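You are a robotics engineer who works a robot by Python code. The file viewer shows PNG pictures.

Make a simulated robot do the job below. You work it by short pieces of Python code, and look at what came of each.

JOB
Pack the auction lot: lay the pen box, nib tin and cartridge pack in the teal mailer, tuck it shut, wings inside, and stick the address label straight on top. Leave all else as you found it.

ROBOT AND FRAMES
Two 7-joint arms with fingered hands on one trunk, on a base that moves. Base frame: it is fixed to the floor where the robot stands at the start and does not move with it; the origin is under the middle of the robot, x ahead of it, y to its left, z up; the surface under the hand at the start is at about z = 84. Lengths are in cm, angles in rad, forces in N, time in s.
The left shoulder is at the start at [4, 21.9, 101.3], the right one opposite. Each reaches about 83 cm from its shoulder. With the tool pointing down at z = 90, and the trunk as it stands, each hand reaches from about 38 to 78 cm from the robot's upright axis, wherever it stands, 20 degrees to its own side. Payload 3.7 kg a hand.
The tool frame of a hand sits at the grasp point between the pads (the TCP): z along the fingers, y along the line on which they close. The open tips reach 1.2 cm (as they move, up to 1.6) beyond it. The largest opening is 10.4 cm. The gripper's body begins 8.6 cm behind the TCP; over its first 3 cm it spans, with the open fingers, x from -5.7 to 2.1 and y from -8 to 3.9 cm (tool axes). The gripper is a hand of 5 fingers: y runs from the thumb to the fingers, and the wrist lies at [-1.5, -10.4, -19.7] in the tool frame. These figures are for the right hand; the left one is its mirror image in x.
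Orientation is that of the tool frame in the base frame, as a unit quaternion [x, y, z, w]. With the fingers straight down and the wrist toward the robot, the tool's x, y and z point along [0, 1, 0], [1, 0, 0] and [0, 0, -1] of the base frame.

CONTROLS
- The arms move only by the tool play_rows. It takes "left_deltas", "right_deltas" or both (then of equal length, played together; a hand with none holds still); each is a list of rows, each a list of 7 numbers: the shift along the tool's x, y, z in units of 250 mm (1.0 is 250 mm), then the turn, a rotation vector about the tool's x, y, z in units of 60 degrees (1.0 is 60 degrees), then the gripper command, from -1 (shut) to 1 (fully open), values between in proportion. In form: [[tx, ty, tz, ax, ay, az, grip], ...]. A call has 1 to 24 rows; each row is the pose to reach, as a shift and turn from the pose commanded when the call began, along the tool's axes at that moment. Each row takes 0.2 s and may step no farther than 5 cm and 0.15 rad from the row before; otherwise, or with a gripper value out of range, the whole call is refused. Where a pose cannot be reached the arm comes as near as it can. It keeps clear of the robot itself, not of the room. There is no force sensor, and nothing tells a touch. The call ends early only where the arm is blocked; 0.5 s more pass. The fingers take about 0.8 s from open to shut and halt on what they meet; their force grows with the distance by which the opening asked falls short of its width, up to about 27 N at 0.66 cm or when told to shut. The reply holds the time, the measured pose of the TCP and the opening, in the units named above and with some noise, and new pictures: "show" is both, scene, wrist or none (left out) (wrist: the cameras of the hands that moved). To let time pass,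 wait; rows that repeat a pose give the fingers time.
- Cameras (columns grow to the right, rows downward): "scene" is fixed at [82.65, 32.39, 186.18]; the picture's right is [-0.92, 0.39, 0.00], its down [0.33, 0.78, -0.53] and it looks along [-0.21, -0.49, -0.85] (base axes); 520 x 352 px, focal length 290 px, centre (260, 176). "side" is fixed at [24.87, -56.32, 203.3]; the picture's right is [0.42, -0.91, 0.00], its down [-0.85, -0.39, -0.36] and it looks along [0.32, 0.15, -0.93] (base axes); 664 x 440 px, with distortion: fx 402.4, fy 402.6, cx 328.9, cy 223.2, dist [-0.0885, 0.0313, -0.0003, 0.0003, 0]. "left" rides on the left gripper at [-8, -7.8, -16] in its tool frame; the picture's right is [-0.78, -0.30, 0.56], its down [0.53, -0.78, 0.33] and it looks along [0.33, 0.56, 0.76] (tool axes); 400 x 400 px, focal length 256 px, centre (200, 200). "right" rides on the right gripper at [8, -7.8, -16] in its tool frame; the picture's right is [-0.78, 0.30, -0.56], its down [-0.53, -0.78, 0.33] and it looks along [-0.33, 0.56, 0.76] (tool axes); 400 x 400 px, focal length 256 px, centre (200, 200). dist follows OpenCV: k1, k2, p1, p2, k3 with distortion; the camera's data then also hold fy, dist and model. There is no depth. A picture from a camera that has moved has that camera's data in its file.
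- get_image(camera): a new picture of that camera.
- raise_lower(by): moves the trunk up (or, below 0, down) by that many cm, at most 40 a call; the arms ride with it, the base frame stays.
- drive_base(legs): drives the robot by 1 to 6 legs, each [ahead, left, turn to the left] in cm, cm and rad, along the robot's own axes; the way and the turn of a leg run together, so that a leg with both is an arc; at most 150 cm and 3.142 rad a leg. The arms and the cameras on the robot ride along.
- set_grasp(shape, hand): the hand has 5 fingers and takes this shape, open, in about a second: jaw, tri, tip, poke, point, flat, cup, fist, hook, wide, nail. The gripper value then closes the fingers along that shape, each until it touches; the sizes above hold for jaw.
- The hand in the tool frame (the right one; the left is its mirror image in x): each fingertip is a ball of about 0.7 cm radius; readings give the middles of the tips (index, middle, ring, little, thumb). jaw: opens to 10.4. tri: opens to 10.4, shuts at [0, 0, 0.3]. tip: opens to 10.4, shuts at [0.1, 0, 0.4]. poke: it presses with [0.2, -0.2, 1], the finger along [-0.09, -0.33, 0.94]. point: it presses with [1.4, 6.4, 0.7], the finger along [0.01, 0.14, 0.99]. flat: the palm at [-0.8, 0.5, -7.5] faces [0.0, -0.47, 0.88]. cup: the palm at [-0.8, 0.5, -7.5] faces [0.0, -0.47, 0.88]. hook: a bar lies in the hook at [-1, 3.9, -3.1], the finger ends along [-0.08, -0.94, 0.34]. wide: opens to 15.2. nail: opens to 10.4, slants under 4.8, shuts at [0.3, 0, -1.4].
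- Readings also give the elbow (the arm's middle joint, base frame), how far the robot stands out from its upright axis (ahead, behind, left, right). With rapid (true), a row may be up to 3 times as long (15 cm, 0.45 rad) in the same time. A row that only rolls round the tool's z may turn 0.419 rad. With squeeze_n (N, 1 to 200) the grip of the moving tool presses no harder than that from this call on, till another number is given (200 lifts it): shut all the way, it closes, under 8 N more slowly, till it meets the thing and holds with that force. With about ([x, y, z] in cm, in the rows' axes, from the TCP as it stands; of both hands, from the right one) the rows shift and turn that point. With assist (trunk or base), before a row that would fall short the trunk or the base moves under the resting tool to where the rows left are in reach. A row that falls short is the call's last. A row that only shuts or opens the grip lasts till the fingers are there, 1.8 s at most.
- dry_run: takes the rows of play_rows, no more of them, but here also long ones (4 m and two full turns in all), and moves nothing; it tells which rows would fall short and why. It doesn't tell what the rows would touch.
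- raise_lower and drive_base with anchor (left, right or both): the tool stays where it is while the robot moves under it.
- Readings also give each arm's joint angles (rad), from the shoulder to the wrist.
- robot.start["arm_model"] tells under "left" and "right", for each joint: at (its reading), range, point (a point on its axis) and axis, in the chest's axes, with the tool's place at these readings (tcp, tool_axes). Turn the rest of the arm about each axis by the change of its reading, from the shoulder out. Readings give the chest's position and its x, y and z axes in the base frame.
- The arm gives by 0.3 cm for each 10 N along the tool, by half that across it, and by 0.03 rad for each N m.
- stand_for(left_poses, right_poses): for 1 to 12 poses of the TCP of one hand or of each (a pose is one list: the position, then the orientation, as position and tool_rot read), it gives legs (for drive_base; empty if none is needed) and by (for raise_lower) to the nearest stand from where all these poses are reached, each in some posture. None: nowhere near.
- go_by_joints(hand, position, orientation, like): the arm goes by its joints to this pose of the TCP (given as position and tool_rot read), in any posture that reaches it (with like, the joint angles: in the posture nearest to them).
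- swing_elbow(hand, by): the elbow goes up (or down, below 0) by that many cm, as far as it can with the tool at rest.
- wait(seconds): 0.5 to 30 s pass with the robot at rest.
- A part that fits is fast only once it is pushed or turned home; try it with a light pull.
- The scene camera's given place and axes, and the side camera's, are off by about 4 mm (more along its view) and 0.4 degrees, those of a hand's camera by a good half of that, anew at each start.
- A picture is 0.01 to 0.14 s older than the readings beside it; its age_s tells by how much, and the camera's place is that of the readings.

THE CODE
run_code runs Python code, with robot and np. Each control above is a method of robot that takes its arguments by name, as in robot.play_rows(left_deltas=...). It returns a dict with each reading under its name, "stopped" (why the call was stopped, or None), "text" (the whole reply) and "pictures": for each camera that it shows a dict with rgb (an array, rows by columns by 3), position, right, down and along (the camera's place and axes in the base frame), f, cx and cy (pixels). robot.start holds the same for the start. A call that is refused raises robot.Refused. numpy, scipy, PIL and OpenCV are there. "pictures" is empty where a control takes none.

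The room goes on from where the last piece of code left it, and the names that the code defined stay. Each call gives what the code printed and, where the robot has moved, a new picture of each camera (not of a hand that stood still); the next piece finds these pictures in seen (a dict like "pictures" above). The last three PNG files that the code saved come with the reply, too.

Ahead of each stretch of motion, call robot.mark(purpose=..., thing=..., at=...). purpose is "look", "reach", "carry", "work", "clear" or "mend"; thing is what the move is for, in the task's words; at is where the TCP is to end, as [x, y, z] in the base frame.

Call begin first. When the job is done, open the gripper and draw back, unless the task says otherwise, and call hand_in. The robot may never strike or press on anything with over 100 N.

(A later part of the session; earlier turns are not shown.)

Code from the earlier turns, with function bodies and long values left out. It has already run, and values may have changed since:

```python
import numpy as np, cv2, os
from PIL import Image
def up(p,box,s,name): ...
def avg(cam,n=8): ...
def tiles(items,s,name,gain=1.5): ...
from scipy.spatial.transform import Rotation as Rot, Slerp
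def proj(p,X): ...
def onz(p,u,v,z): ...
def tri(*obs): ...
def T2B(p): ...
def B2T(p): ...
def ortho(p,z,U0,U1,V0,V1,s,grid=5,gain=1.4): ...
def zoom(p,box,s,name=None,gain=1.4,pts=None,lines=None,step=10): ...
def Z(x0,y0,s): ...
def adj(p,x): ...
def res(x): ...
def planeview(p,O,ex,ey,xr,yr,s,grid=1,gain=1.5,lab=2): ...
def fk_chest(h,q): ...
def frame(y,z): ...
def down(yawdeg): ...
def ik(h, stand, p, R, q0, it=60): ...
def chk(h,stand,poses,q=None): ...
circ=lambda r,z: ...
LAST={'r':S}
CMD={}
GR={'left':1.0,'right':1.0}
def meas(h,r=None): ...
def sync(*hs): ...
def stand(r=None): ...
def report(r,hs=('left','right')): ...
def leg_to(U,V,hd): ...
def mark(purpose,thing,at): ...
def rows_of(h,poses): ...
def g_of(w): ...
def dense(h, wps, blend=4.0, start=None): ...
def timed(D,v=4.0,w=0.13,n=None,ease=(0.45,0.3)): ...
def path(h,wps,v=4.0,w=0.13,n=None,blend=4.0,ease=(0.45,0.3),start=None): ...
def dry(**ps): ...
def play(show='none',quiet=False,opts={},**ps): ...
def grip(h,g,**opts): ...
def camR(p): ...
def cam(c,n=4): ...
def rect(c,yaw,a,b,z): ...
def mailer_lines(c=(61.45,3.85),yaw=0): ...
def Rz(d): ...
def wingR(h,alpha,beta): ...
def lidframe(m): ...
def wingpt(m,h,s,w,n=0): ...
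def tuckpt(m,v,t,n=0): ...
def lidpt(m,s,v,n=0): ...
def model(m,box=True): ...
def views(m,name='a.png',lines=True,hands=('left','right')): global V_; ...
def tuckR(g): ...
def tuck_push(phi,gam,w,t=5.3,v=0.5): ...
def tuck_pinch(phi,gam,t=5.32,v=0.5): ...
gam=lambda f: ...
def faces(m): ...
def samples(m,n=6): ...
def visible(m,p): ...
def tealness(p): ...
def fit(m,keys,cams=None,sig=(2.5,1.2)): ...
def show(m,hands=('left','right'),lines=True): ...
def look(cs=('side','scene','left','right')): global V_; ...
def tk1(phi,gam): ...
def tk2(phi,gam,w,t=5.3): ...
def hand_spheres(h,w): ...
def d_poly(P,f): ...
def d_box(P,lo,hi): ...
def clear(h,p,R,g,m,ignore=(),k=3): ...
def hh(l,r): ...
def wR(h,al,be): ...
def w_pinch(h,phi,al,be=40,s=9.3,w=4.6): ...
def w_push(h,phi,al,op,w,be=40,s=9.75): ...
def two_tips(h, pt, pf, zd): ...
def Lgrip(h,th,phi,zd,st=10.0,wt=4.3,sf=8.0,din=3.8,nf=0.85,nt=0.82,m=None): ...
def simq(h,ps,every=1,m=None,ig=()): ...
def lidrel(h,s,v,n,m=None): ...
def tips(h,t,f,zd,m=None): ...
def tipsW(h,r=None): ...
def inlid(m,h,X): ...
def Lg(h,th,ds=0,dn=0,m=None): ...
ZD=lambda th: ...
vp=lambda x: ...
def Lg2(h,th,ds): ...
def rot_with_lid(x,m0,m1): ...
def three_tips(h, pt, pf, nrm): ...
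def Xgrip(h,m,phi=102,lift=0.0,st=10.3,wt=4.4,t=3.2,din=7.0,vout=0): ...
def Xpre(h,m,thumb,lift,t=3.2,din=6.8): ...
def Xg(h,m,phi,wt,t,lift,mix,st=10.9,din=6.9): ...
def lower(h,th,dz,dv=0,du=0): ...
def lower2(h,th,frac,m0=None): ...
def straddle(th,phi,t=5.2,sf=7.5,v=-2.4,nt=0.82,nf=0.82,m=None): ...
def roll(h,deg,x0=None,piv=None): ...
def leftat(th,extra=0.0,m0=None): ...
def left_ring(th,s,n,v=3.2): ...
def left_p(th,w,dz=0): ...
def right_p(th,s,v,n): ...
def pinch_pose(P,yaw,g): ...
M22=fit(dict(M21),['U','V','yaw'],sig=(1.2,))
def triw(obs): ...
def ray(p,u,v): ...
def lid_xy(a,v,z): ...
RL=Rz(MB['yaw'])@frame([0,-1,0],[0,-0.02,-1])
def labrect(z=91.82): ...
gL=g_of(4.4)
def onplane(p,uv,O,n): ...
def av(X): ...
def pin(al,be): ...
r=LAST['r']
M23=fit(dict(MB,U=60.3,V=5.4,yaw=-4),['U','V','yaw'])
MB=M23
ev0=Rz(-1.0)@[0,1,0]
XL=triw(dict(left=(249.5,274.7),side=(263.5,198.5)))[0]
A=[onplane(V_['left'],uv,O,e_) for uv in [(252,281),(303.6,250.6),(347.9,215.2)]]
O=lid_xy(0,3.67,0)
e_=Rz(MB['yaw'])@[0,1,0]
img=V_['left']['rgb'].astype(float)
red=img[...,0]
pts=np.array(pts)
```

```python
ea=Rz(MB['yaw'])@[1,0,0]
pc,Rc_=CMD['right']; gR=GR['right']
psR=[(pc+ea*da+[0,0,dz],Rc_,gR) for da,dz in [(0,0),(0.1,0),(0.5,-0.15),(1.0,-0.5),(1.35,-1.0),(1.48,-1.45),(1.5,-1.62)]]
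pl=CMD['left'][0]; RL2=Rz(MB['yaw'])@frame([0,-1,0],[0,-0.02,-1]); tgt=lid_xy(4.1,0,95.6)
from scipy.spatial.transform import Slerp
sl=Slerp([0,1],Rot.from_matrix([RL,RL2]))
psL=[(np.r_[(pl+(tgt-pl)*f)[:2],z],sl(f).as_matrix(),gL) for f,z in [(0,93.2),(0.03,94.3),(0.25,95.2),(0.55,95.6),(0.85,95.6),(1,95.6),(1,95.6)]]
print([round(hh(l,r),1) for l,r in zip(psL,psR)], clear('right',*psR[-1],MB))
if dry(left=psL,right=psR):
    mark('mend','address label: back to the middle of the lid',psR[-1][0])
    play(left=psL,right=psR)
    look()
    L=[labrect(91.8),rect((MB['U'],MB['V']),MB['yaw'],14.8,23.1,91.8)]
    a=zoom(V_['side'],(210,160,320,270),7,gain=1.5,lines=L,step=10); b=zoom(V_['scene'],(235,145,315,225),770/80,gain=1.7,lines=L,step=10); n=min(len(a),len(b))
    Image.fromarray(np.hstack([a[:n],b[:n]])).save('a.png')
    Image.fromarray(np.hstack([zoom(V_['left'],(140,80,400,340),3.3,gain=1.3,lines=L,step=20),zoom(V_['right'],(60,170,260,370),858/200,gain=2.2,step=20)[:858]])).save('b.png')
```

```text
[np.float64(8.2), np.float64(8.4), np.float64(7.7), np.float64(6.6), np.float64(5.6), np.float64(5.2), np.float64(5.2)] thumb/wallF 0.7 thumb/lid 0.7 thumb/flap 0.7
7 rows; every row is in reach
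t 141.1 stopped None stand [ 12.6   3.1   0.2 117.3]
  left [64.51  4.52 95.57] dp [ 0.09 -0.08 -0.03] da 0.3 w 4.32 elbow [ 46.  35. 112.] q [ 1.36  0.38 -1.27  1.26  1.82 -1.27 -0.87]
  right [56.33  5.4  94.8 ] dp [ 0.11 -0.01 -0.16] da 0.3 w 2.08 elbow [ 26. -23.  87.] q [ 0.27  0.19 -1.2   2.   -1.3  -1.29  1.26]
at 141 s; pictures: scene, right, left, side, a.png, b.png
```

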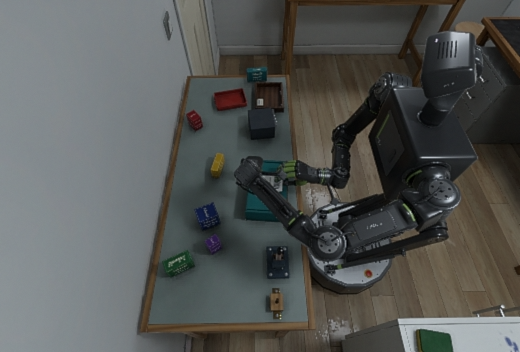

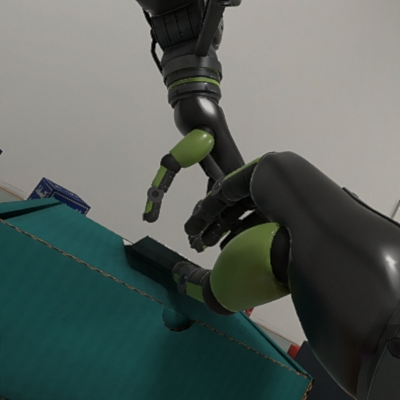

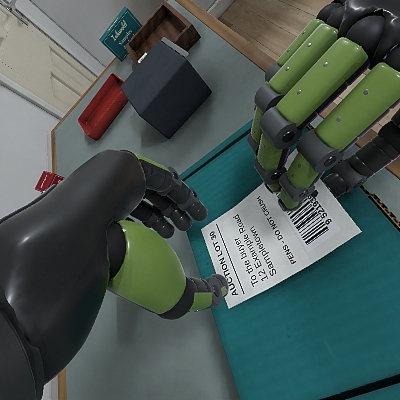

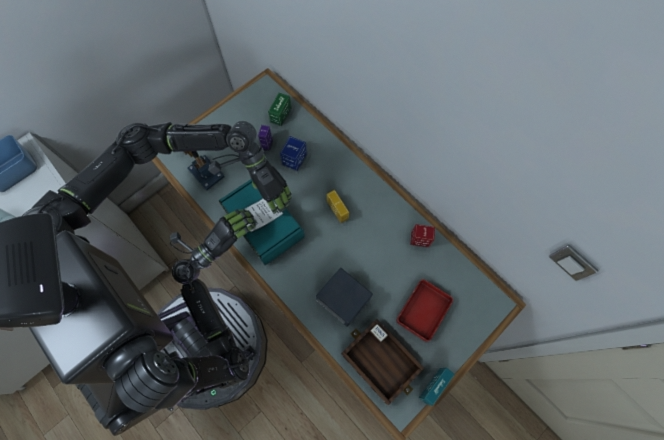

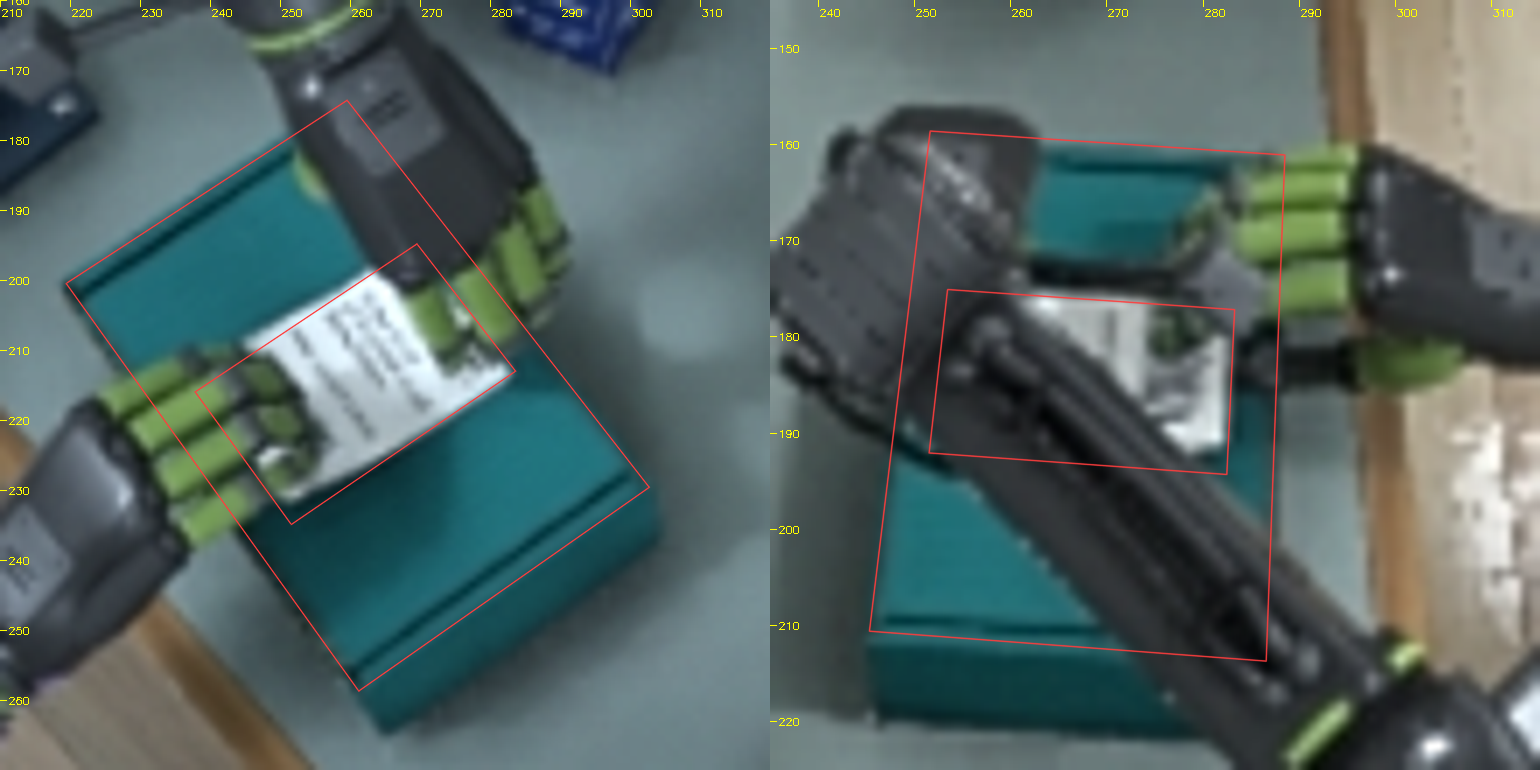

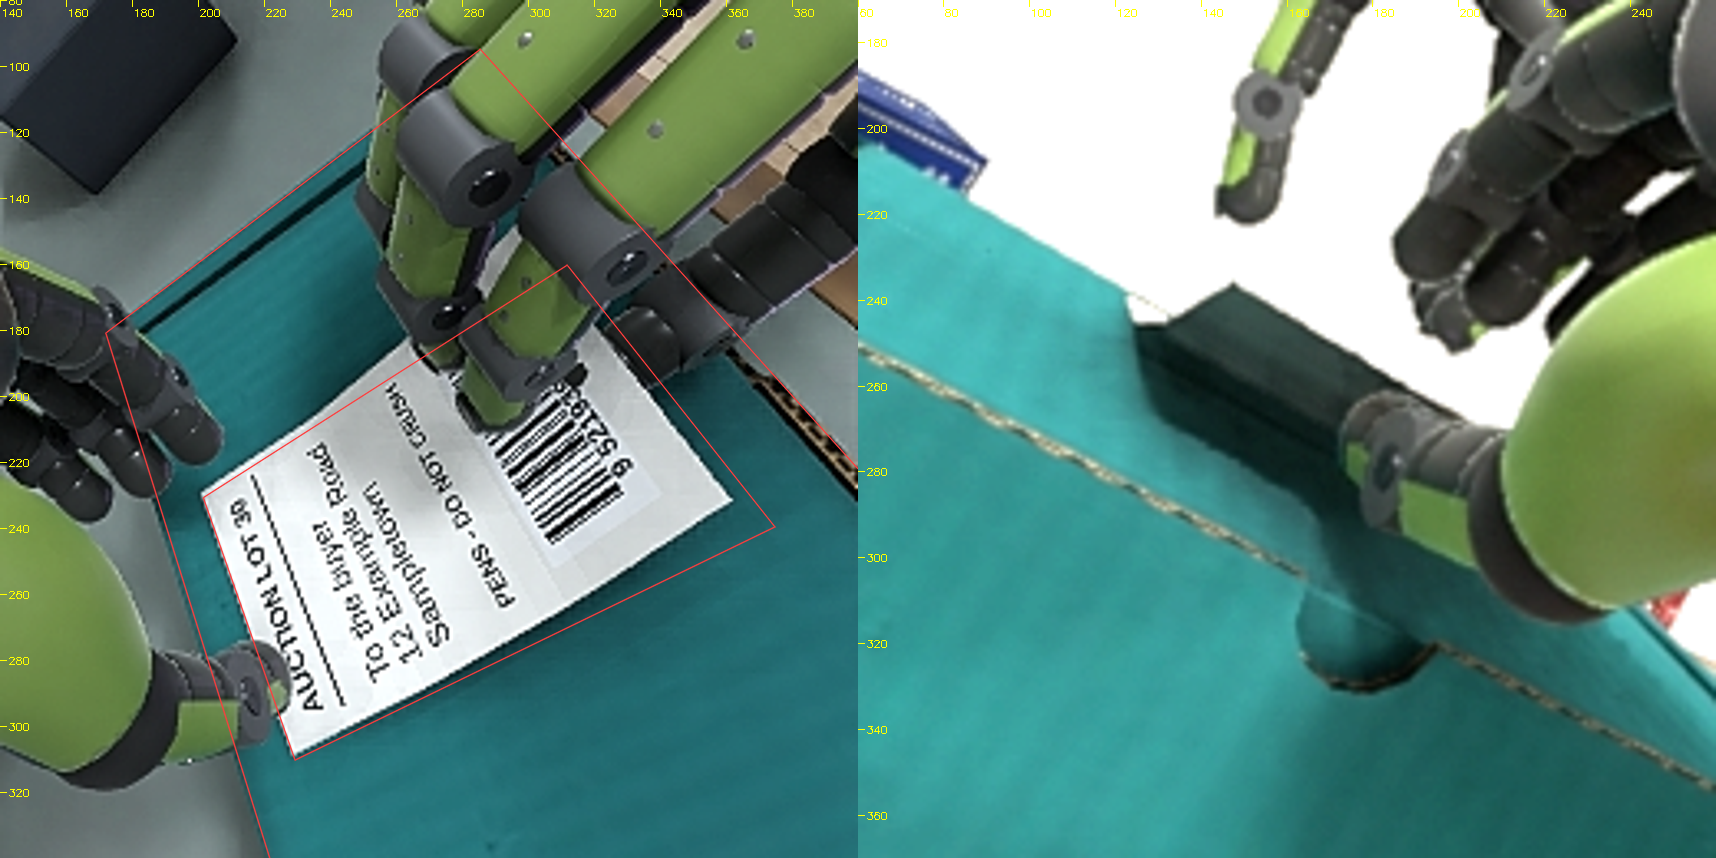

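```python
def trace(p,a,b,step=10,hw=7):
    red=p['rgb'].astype(float)[...,0]; out=[]
    for u in range(int(a[0])+4,int(b[0])-2,step):
        v0=int(a[1]+(u-a[0])*(b[1]-a[1])/(b[0]-a[0])); col=red[v0-hw:v0+hw+1,u]; th=(col[:3].mean()+col[-3:].mean())/2
        k=np.where(col>th)[0].max(); out.append((u+.5,v0-hw+k+(col[k]-th)/(col[k]-col[k+1])+0.5))
    return out
for k,o in {'FL':dict(right=(147.7,236.2),left=(362,231.5)),'BL':dict(right=(122.3,238),left=(229,308.5))}.items():
    X,e=triw(o); print(k,av(X).round(2),e)
O=lid_xy(0,3.67,0)
pts=np.array([av(onplane(V_['left'],uv,O,e_)) for uv in trace(V_['left'],(229,308.5),(362,231.5))])
print(pts[:,[0,2]].round(2).tolist()); print(np.degrees(np.arctan2(np.diff(pts[:,2]),-np.diff(pts[:,0]))).round(0))
for uv in [(147.7,236.2),(140,240.7),(132,245),(125,245.5),(122.3,238)]: print('R',uv,av(onplane(V_['right'],uv,O,e_)).round(2))
print(av(tipsW('right')[4]).round(2))
Image.fromarray(np.hstack([zoom(V_['left'],(270,150,380,260),8,gain=1.3,step=10),zoom(V_['right'],(110,215,220,325),8,gain=3.5,step=10)])).save('c.png')
```

```text
FL [-5.09  3.65 94.22] [0.23 0.07 0.06 0.19]
BL [ 5.93  3.78 91.73] [0.5  0.21 0.18 0.46]
[[5.51, 91.74], [4.47, 91.9], [3.52, 91.96], [2.63, 91.97], [1.73, 92.07], [0.8, 92.34], [-0.03, 92.46], [-0.86, 92.67], [-1.67, 92.93], [-2.44, 93.2], [-3.2, 93.6], [-3.89, 93.9], [-4.56, 94.27]]
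[ 9.  4.  1.  6. 16.  8. 15. 18. 19. 28. 23. 29.]
R (147.7, 236.2) [-4.75  3.67 94.17]
R (140, 240.7) [-3.07  3.67 93.46]
R (132, 245) [-0.86  3.67 92.59]
R (125, 245.5) [ 2.78  3.67 91.69]
R (122.3, 238) [ 8.71  3.67 91.3 ]
[-4.65  0.01 93.14]
at 141 s; pictures: c.png
```

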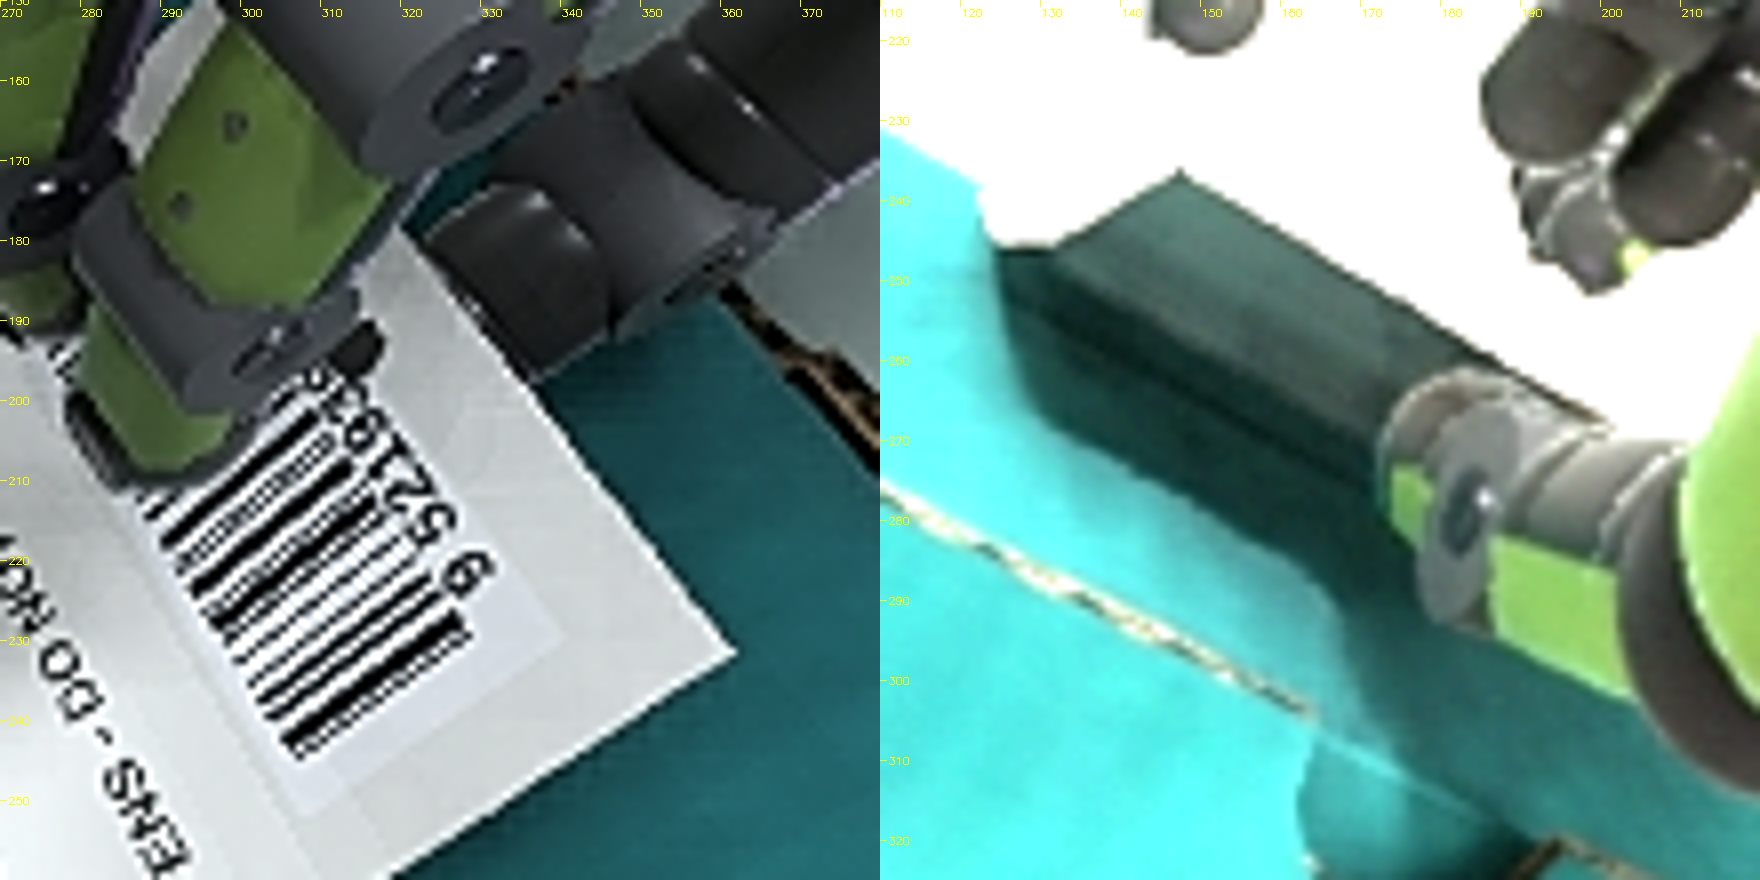

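```python
pc,Rc_=CMD['right']; gR=GR['right']
seq=[(4.1,94.5),(4.1,93.4),(4.1,92.75),(4.1,92.45),(4.1,92.45),(4.1,93.3),(3.2,94.3),(1.5,94.7),(0.45,94.2),(0.3,93.3),(0.3,92.7),(0.3,92.35),(0.3,92.25)]
psL=[(lid_xy(a-0.08,0.03,z),RL2,gL) for a,z in seq]
psR=[(pc+ea*(0.12*min(1,max(0,(i-8)/3))),Rc_,gR) for i in range(len(seq))]
print([round(hh(l,r),1) for l,r in zip(psL,psR)])
if min(hh(l,r) for l,r in zip(psL,psR))>0.7 and dry(left=psL,right=psR):
    mark('work','address label: press the far and middle parts onto the lid',psL[-1][0])
    play(left=psL,right=psR)
    look()
    print(np.round([av(x) for x in tipsW('left')],2)); print(av(tipsW('right')[4]).round(2))
    L=[labrect(91.8),rect((MB['U'],MB['V']),MB['yaw'],14.8,23.1,91.8)]
    a=zoom(V_['side'],(210,160,320,270),7,gain=1.5,lines=L,step=10); b=zoom(V_['scene'],(235,145,315,225),770/80,gain=1.7,lines=L,step=10); n=min(len(a),len(b))
    Image.fromarray(np.hstack([a[:n],b[:n]])).save('a.png')
    Image.fromarray(np.hstack([zoom(V_['left'],(120,100,380,360),3.3,gain=1.3,lines=L,step=20),zoom(V_['right'],(60,170,260,370),858/200,gain=2.2,step=20)[:858]])).save('b.png')
```

```text
[np.float64(5.0), np.float64(4.8), np.float64(4.7), np.float64(4.7), np.float64(4.7), np.float64(4.8), np.float64(4.1), np.float64(2.5), np.float64(1.5), np.float64(1.3), np.float64(1.1), np.float64(0.9), np.float64(0.9)]
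13 rows; every row is in reach
t 144.2 stopped None stand [ 12.5   3.2   0.2 117.3]
  left [60.63  4.77 92.67] dp [ 0.08 -0.23  0.42] da 0.4 w 4.33 elbow [ 45.  38. 110.] q [ 1.29  0.48 -1.31  1.47  1.76 -1.18 -0.78]
  right [56.26  5.36 94.98] dp [-0.08 -0.04  0.02] da 0.2 w 1.91 elbow [ 26. -23.  87.] q [ 0.28  0.19 -1.2   2.   -1.3  -1.29  1.26]
[[-0.34 -3.12 92.46]
 [ 1.41 -3.09 92.24]
 [ 2.98 -3.18 92.59]
 [ 4.57 -3.35 93.92]
 [ 0.22  2.86 92.33]]
[-4.6   0.02 93.08]
at 144 s; pictures: scene, left, side, a.png, b.png
```

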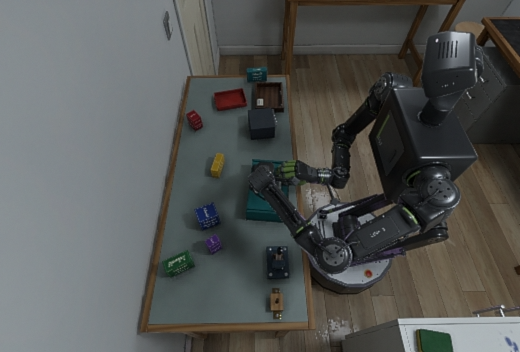

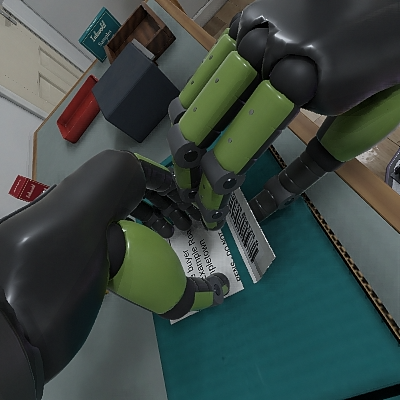

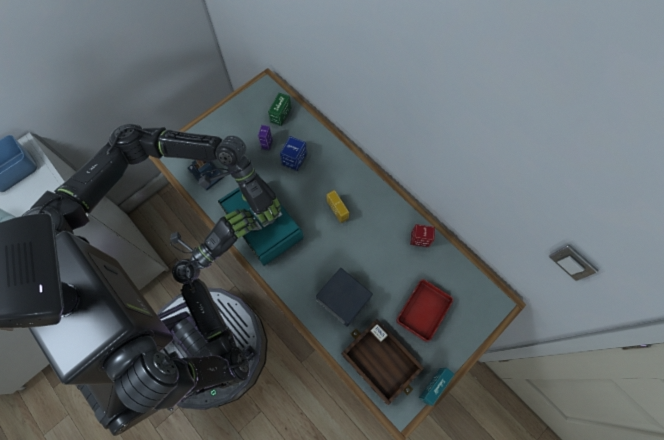

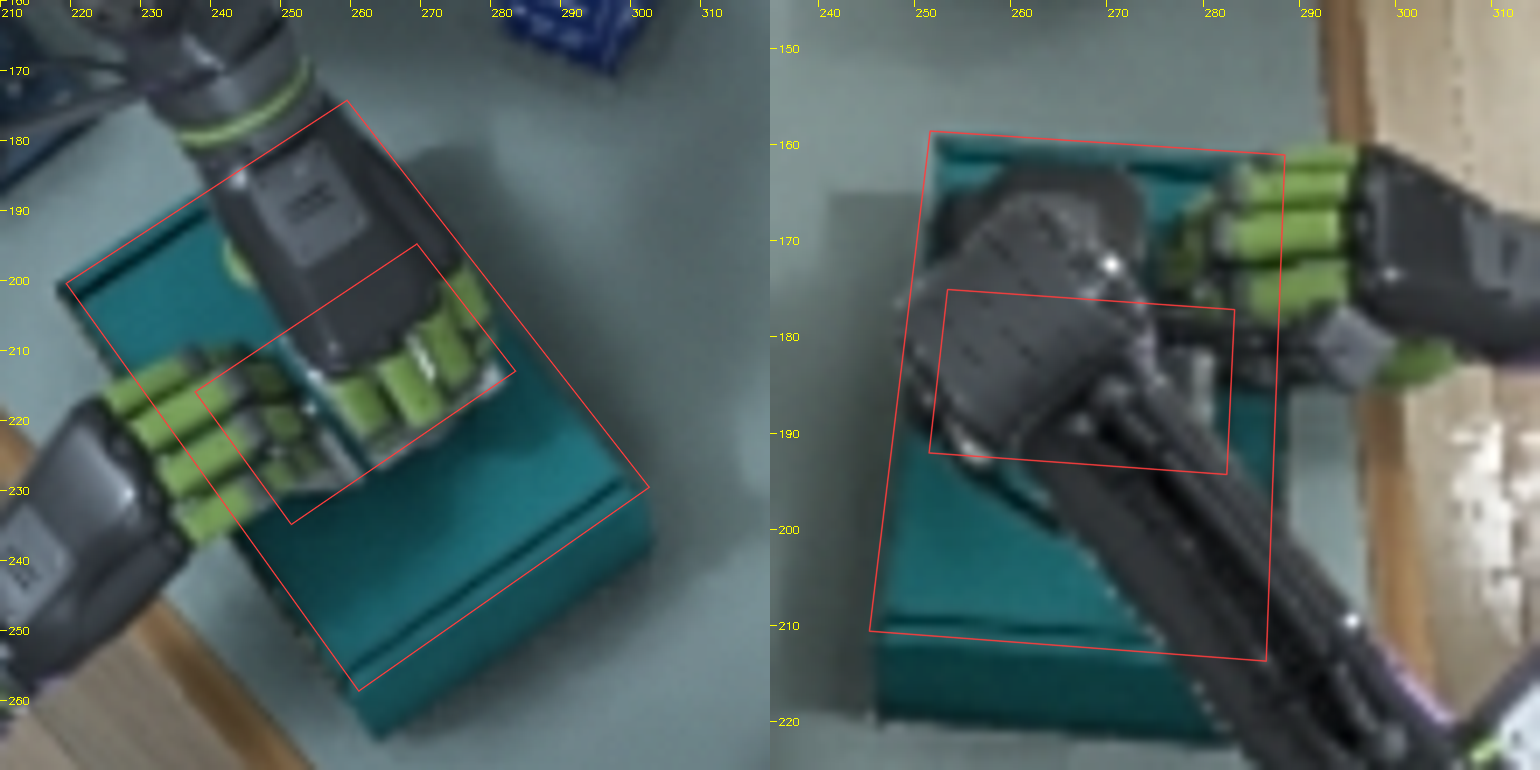

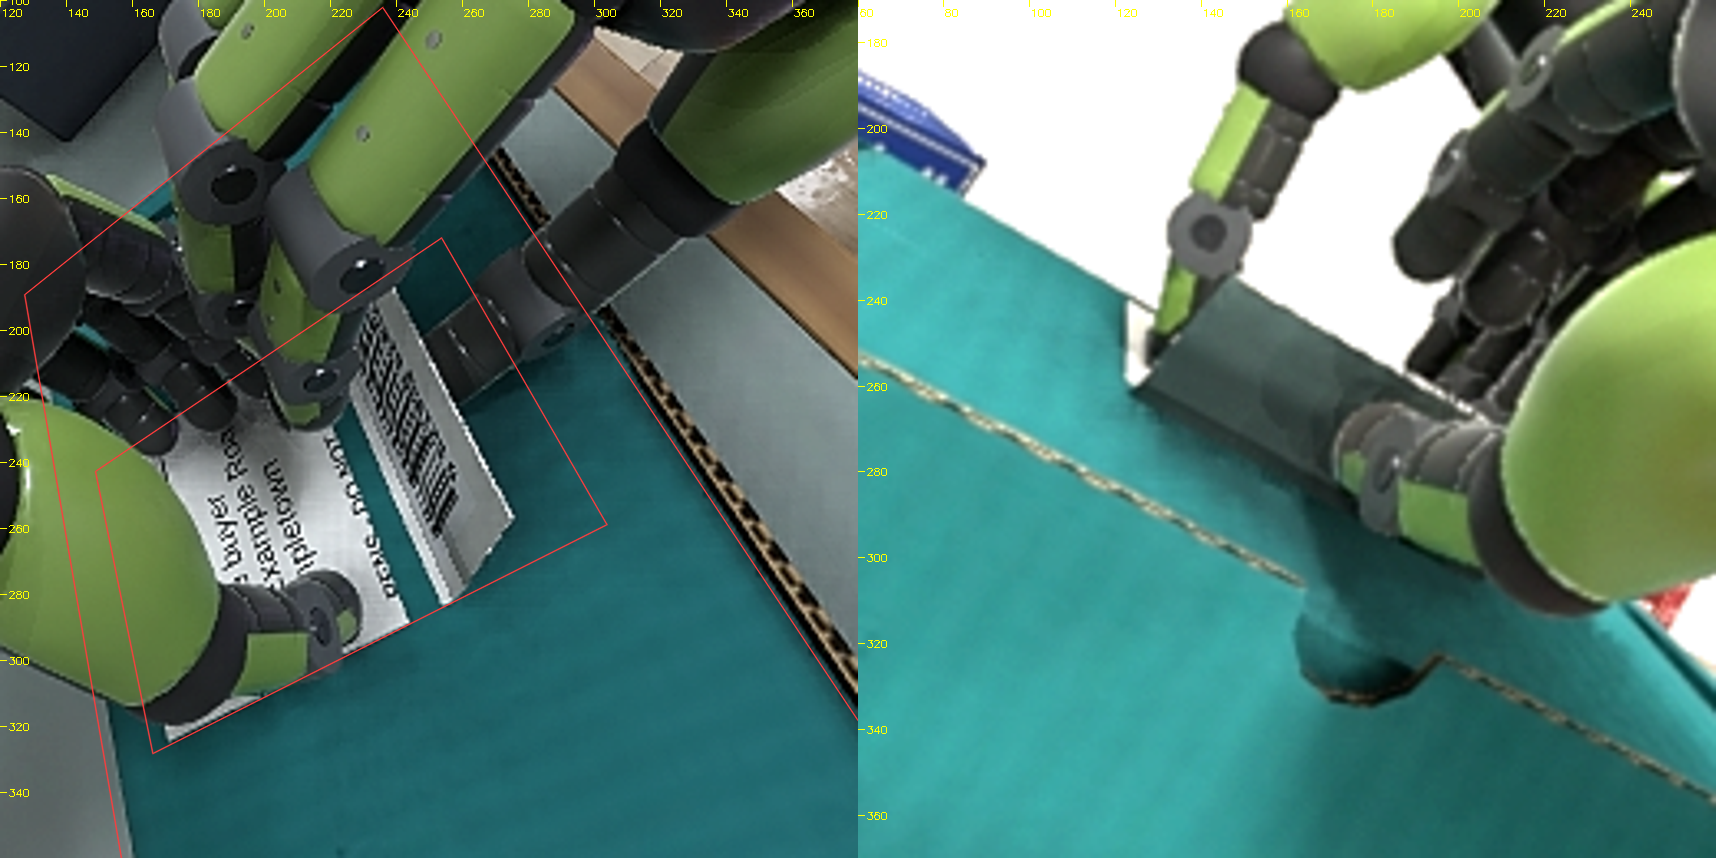

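```python
M24=fit(dict(MB,U=60.0,yaw=-6,th=-1),['U','V','yaw'],cams=['side','scene','left'],sig=(1.2,))
MB=M24; ea=Rz(MB['yaw'])@[1,0,0]; e_=Rz(MB['yaw'])@[0,1,0]
for k,o in {'FL':dict(right=(148,234.3),left=(275.7,256.5)),'H2':dict(right=(124,261),left=(254,283.5)),'BL':dict(right=(123,239.5),left=(170.5,324))}.items():
    X,e=triw(o); print(k,av(X).round(2),e)
for uv in [(170.5,324),(198,311.5),(224,298),(243.5,288.5),(256,282.5)]: print('flat',uv,av(onplane(V_['left'],uv,[0,0,91.68],np.array([0,0,1.]))).round(2))
print(np.round([av(x) for x in tipsW('right')],2)); print(np.round([av(x) for x in tipsW('left')],2))
L=[labrect(91.7),rect((MB['U'],MB['V']),MB['yaw'],14.8,23.1,91.8)]
Image.fromarray(np.hstack([zoom(V_['left'],(200,170,320,310),6.2,gain=1.5,step=10),zoom(V_['right'],(110,215,220,325),868/110,gain=3.5,step=10)[:868]])).save('c.png')
Image.fromarray(np.hstack([zoom(V_['left'],(0,0,400,400),2.1,gain=1.5,step=20,lines=L),zoom(V_['side'],(210,160,320,270),840/110,gain=1.5,lines=L,step=10)[:840]])).save('b.png')
```

```text
{'U': 59.92, 'V': 5.12, 'yaw': -5.7, 'th': -1.0, 'wl': 88.73, 'wr': 89.56, 'tk': 90.0} -38.3
FL [-4.25  3.55 94.25] [0.19 0.06 0.06 0.17]
H2 [-1.46  3.57 91.39] [0.08 0.03 0.03 0.08]
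BL [ 5.93  3.67 91.66] [0.45 0.17 0.16 0.4 ]
flat (170.5, 324) [ 5.95  3.55 91.68]
flat (198, 311.5) [ 3.26  3.63 91.68]
flat (224, 298) [ 0.9   3.59 91.68]
flat (243.5, 288.5) [-0.73  3.6  91.68]
flat (256, 282.5) [-1.72  3.62 91.68]
[[-2.58  0.59 96.27]
 [-2.41 -1.15 96.33]
 [-2.59 -2.83 96.56]
 [-3.51 -4.35 97.28]
 [-4.17 -0.1  93.08]]
[[ 0.11 -3.22 92.46]
 [ 1.86 -3.18 92.24]
 [ 3.43 -3.25 92.59]
 [ 5.02 -3.41 93.92]
 [ 0.63  2.77 92.33]]
at 144 s; pictures: c.png, b.png
```

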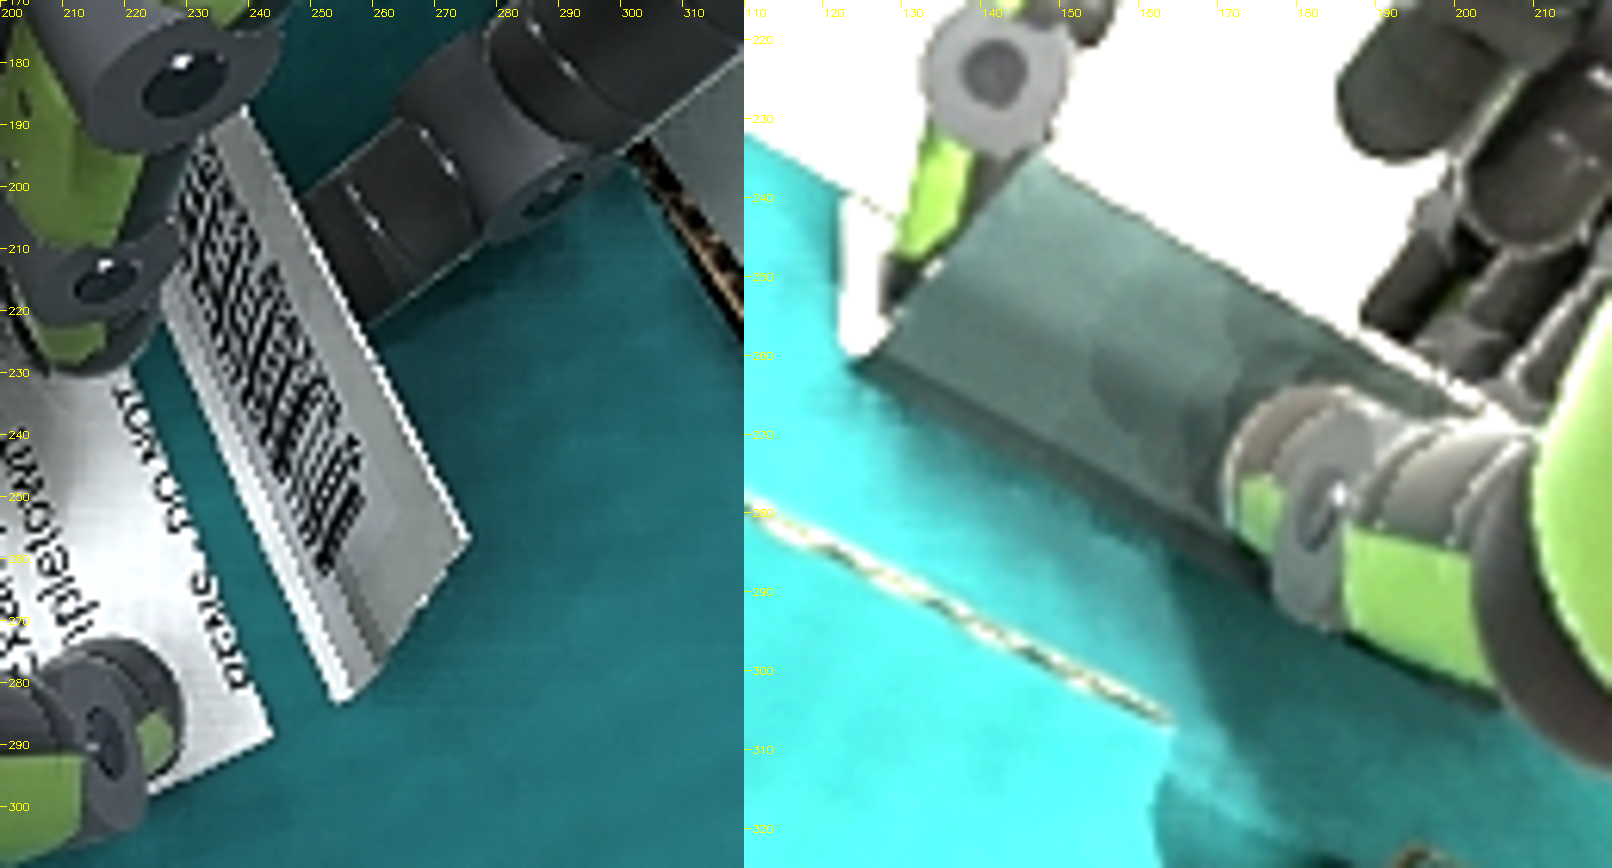

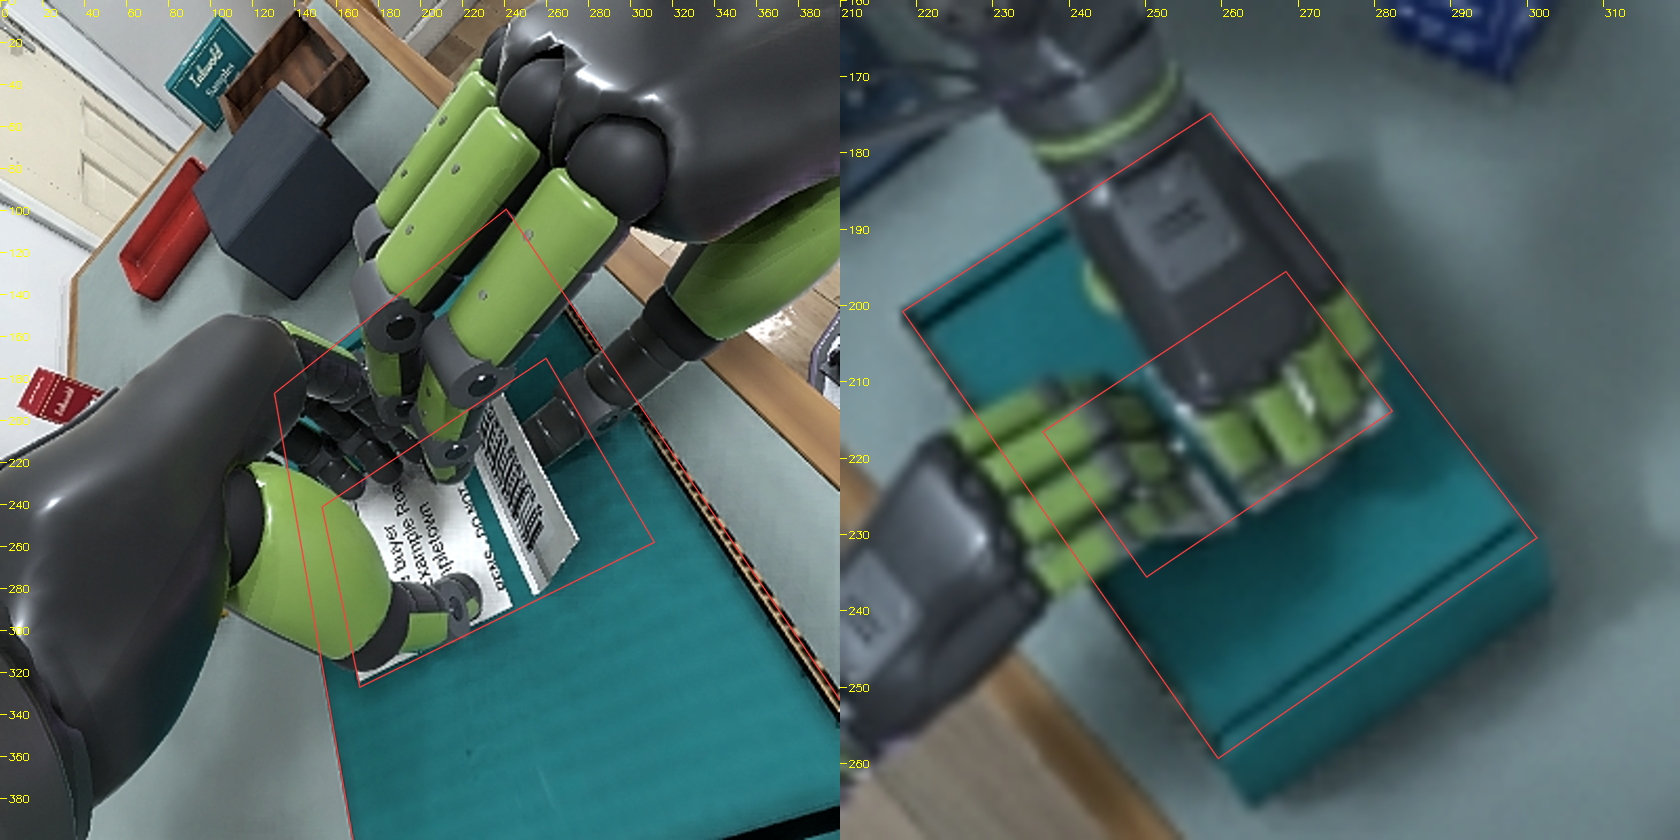

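```python
pc,Rc_=CMD['right']
psR=[(pc-ea*d,Rc_,gR) for d in (0.2,0.5,0.7)]
mark('clear','address label',psR[-1][0])
prev=dict(V_)
play(right=psR)
look()
print(np.round([av(x) for x in tipsW('right')],2)[4], LAST['r']['right_fingertips'][4])
Image.fromarray(np.hstack([zoom(V_['left'],(200,170,320,310),6.2,gain=1.5,step=10),zoom(V_['right'],(110,215,220,325),868/110,gain=3.5,step=10)[:868]])).save('c.png')
Image.fromarray(np.hstack([zoom(V_['left'],(0,0,400,400),2.1,gain=1.5,step=20,lines=L),zoom(V_['side'],(210,160,320,270),840/110,gain=1.5,lines=L,step=10)[:840]])).save('b.png')
```

```text
t 145.3 stopped None stand [ 12.5   3.2   0.2 117.3]
  right [55.73  5.27 94.82] dp [ 0.08 -0.2  -0.14] da 0.2 w 2.1 elbow [ 25. -23.  87.] q [ 0.26  0.19 -1.21  2.01 -1.31 -1.3   1.26]
[-4.71 -0.28 93.1 ] [0.04, -1.77, 0.34]
at 145 s; pictures: scene, right, side, c.png, b.png
```

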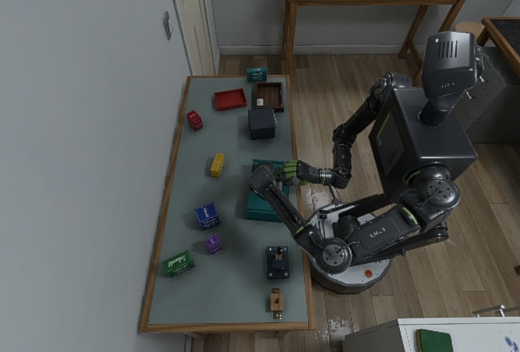

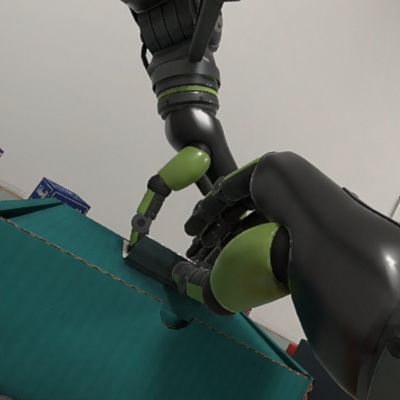

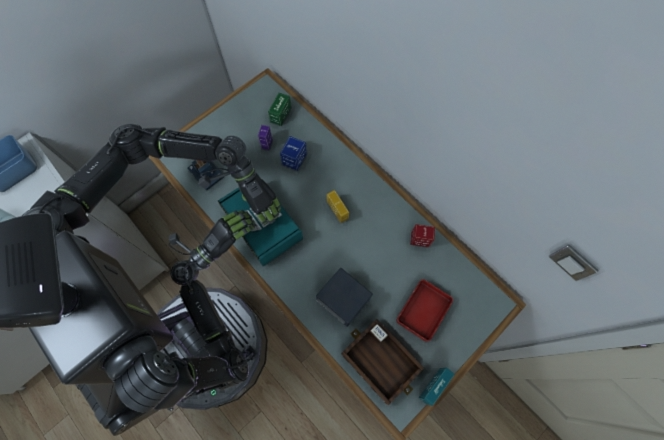

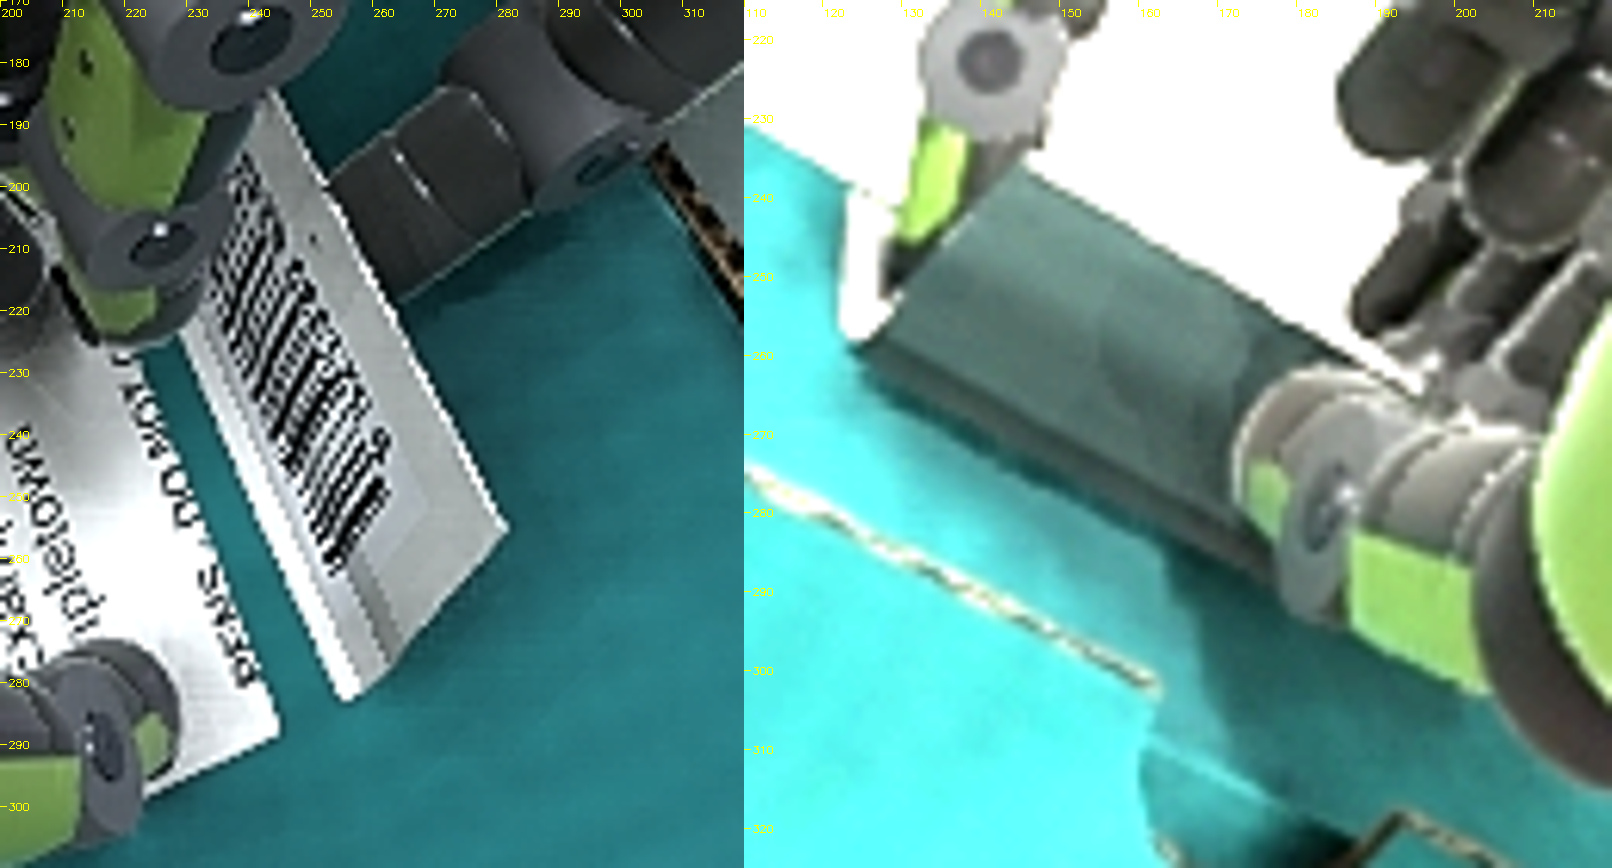

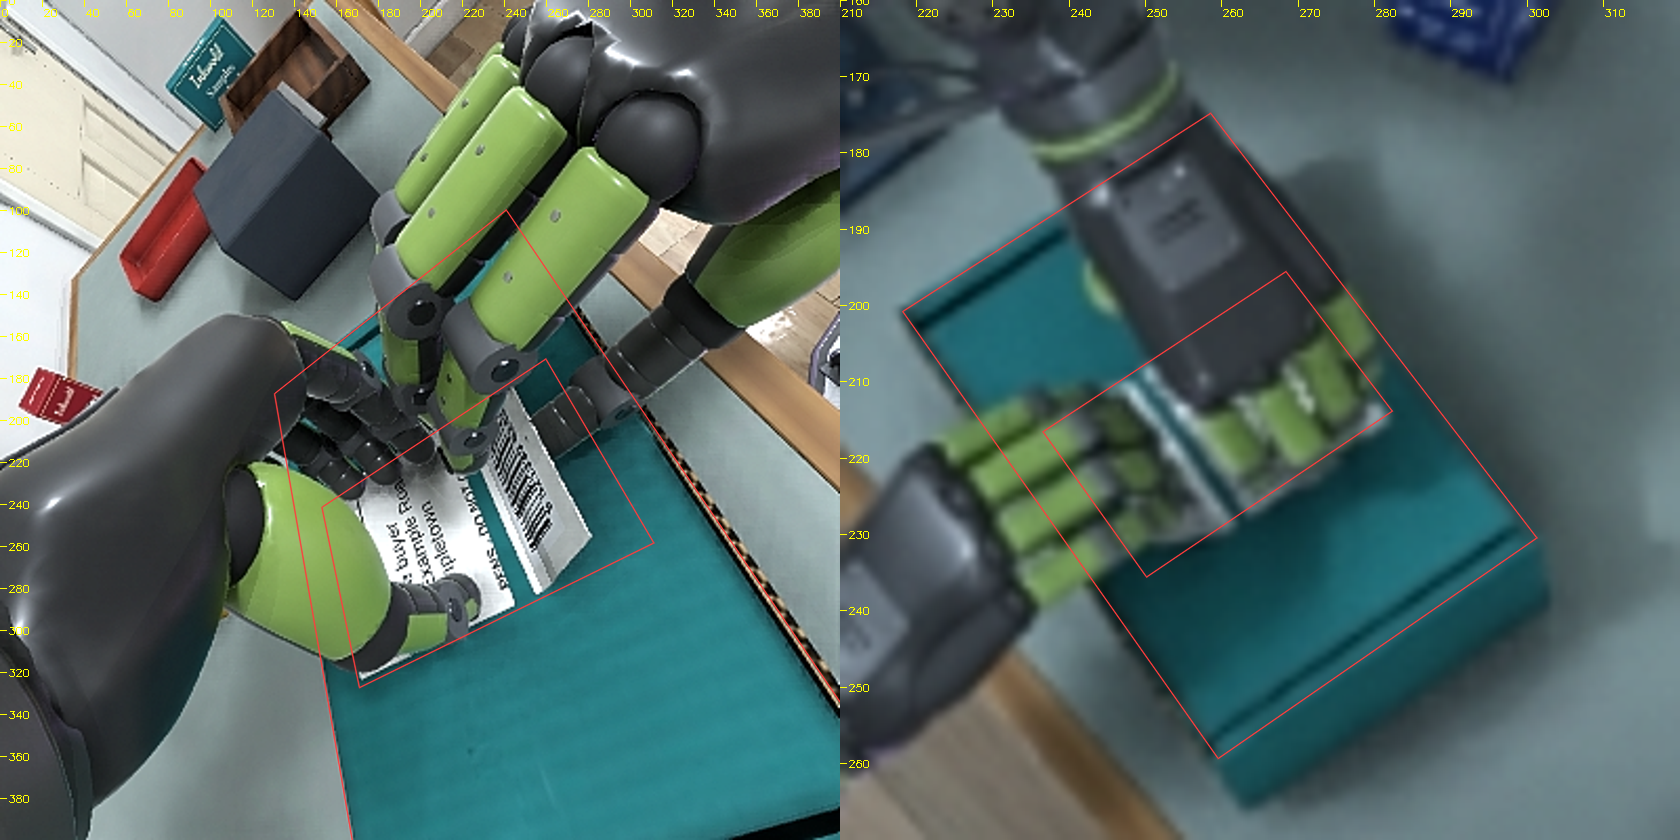

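```python
pc,Rc_=CMD['right']
psR=[(pc-ea*d+[0,0,z],Rc_,gR) for d,z in ((0.3,0),(0.7,0),(1.1,0),(1.5,0.05),(1.8,0.1))]
mark('clear','address label',psR[-1][0])
play(right=psR)
look()
print(np.round([av(x) for x in tipsW('right')],2)[4], LAST['r']['right_fingertips'][4])
Image.fromarray(np.hstack([zoom(V_['left'],(200,150,340,310),5.4,gain=1.5,step=10),zoom(V_['right'],(110,215,220,325),864/110,gain=3.5,step=10)[:864]])).save('c.png')
Image.fromarray(np.hstack([zoom(V_['left'],(0,0,400,400),2.1,gain=1.5,step=20,lines=L),zoom(V_['side'],(210,160,320,270),840/110,gain=1.5,lines=L,step=10)[:840]])).save('b.png')
```

```text
t 146.9 stopped None stand [ 12.4   3.2   0.2 117.3]
  right [53.81  5.58 95.04] dp [-0.04 -0.07 -0.02] da 0.3 w 2.16 elbow [ 24. -23.  87.] q [ 0.23  0.18 -1.23  2.04 -1.35 -1.32  1.24]
[-6.78 -0.25 93.42] [-0.04, -1.74, 0.17]
at 147 s; pictures: scene, right, side, c.png, b.png
```

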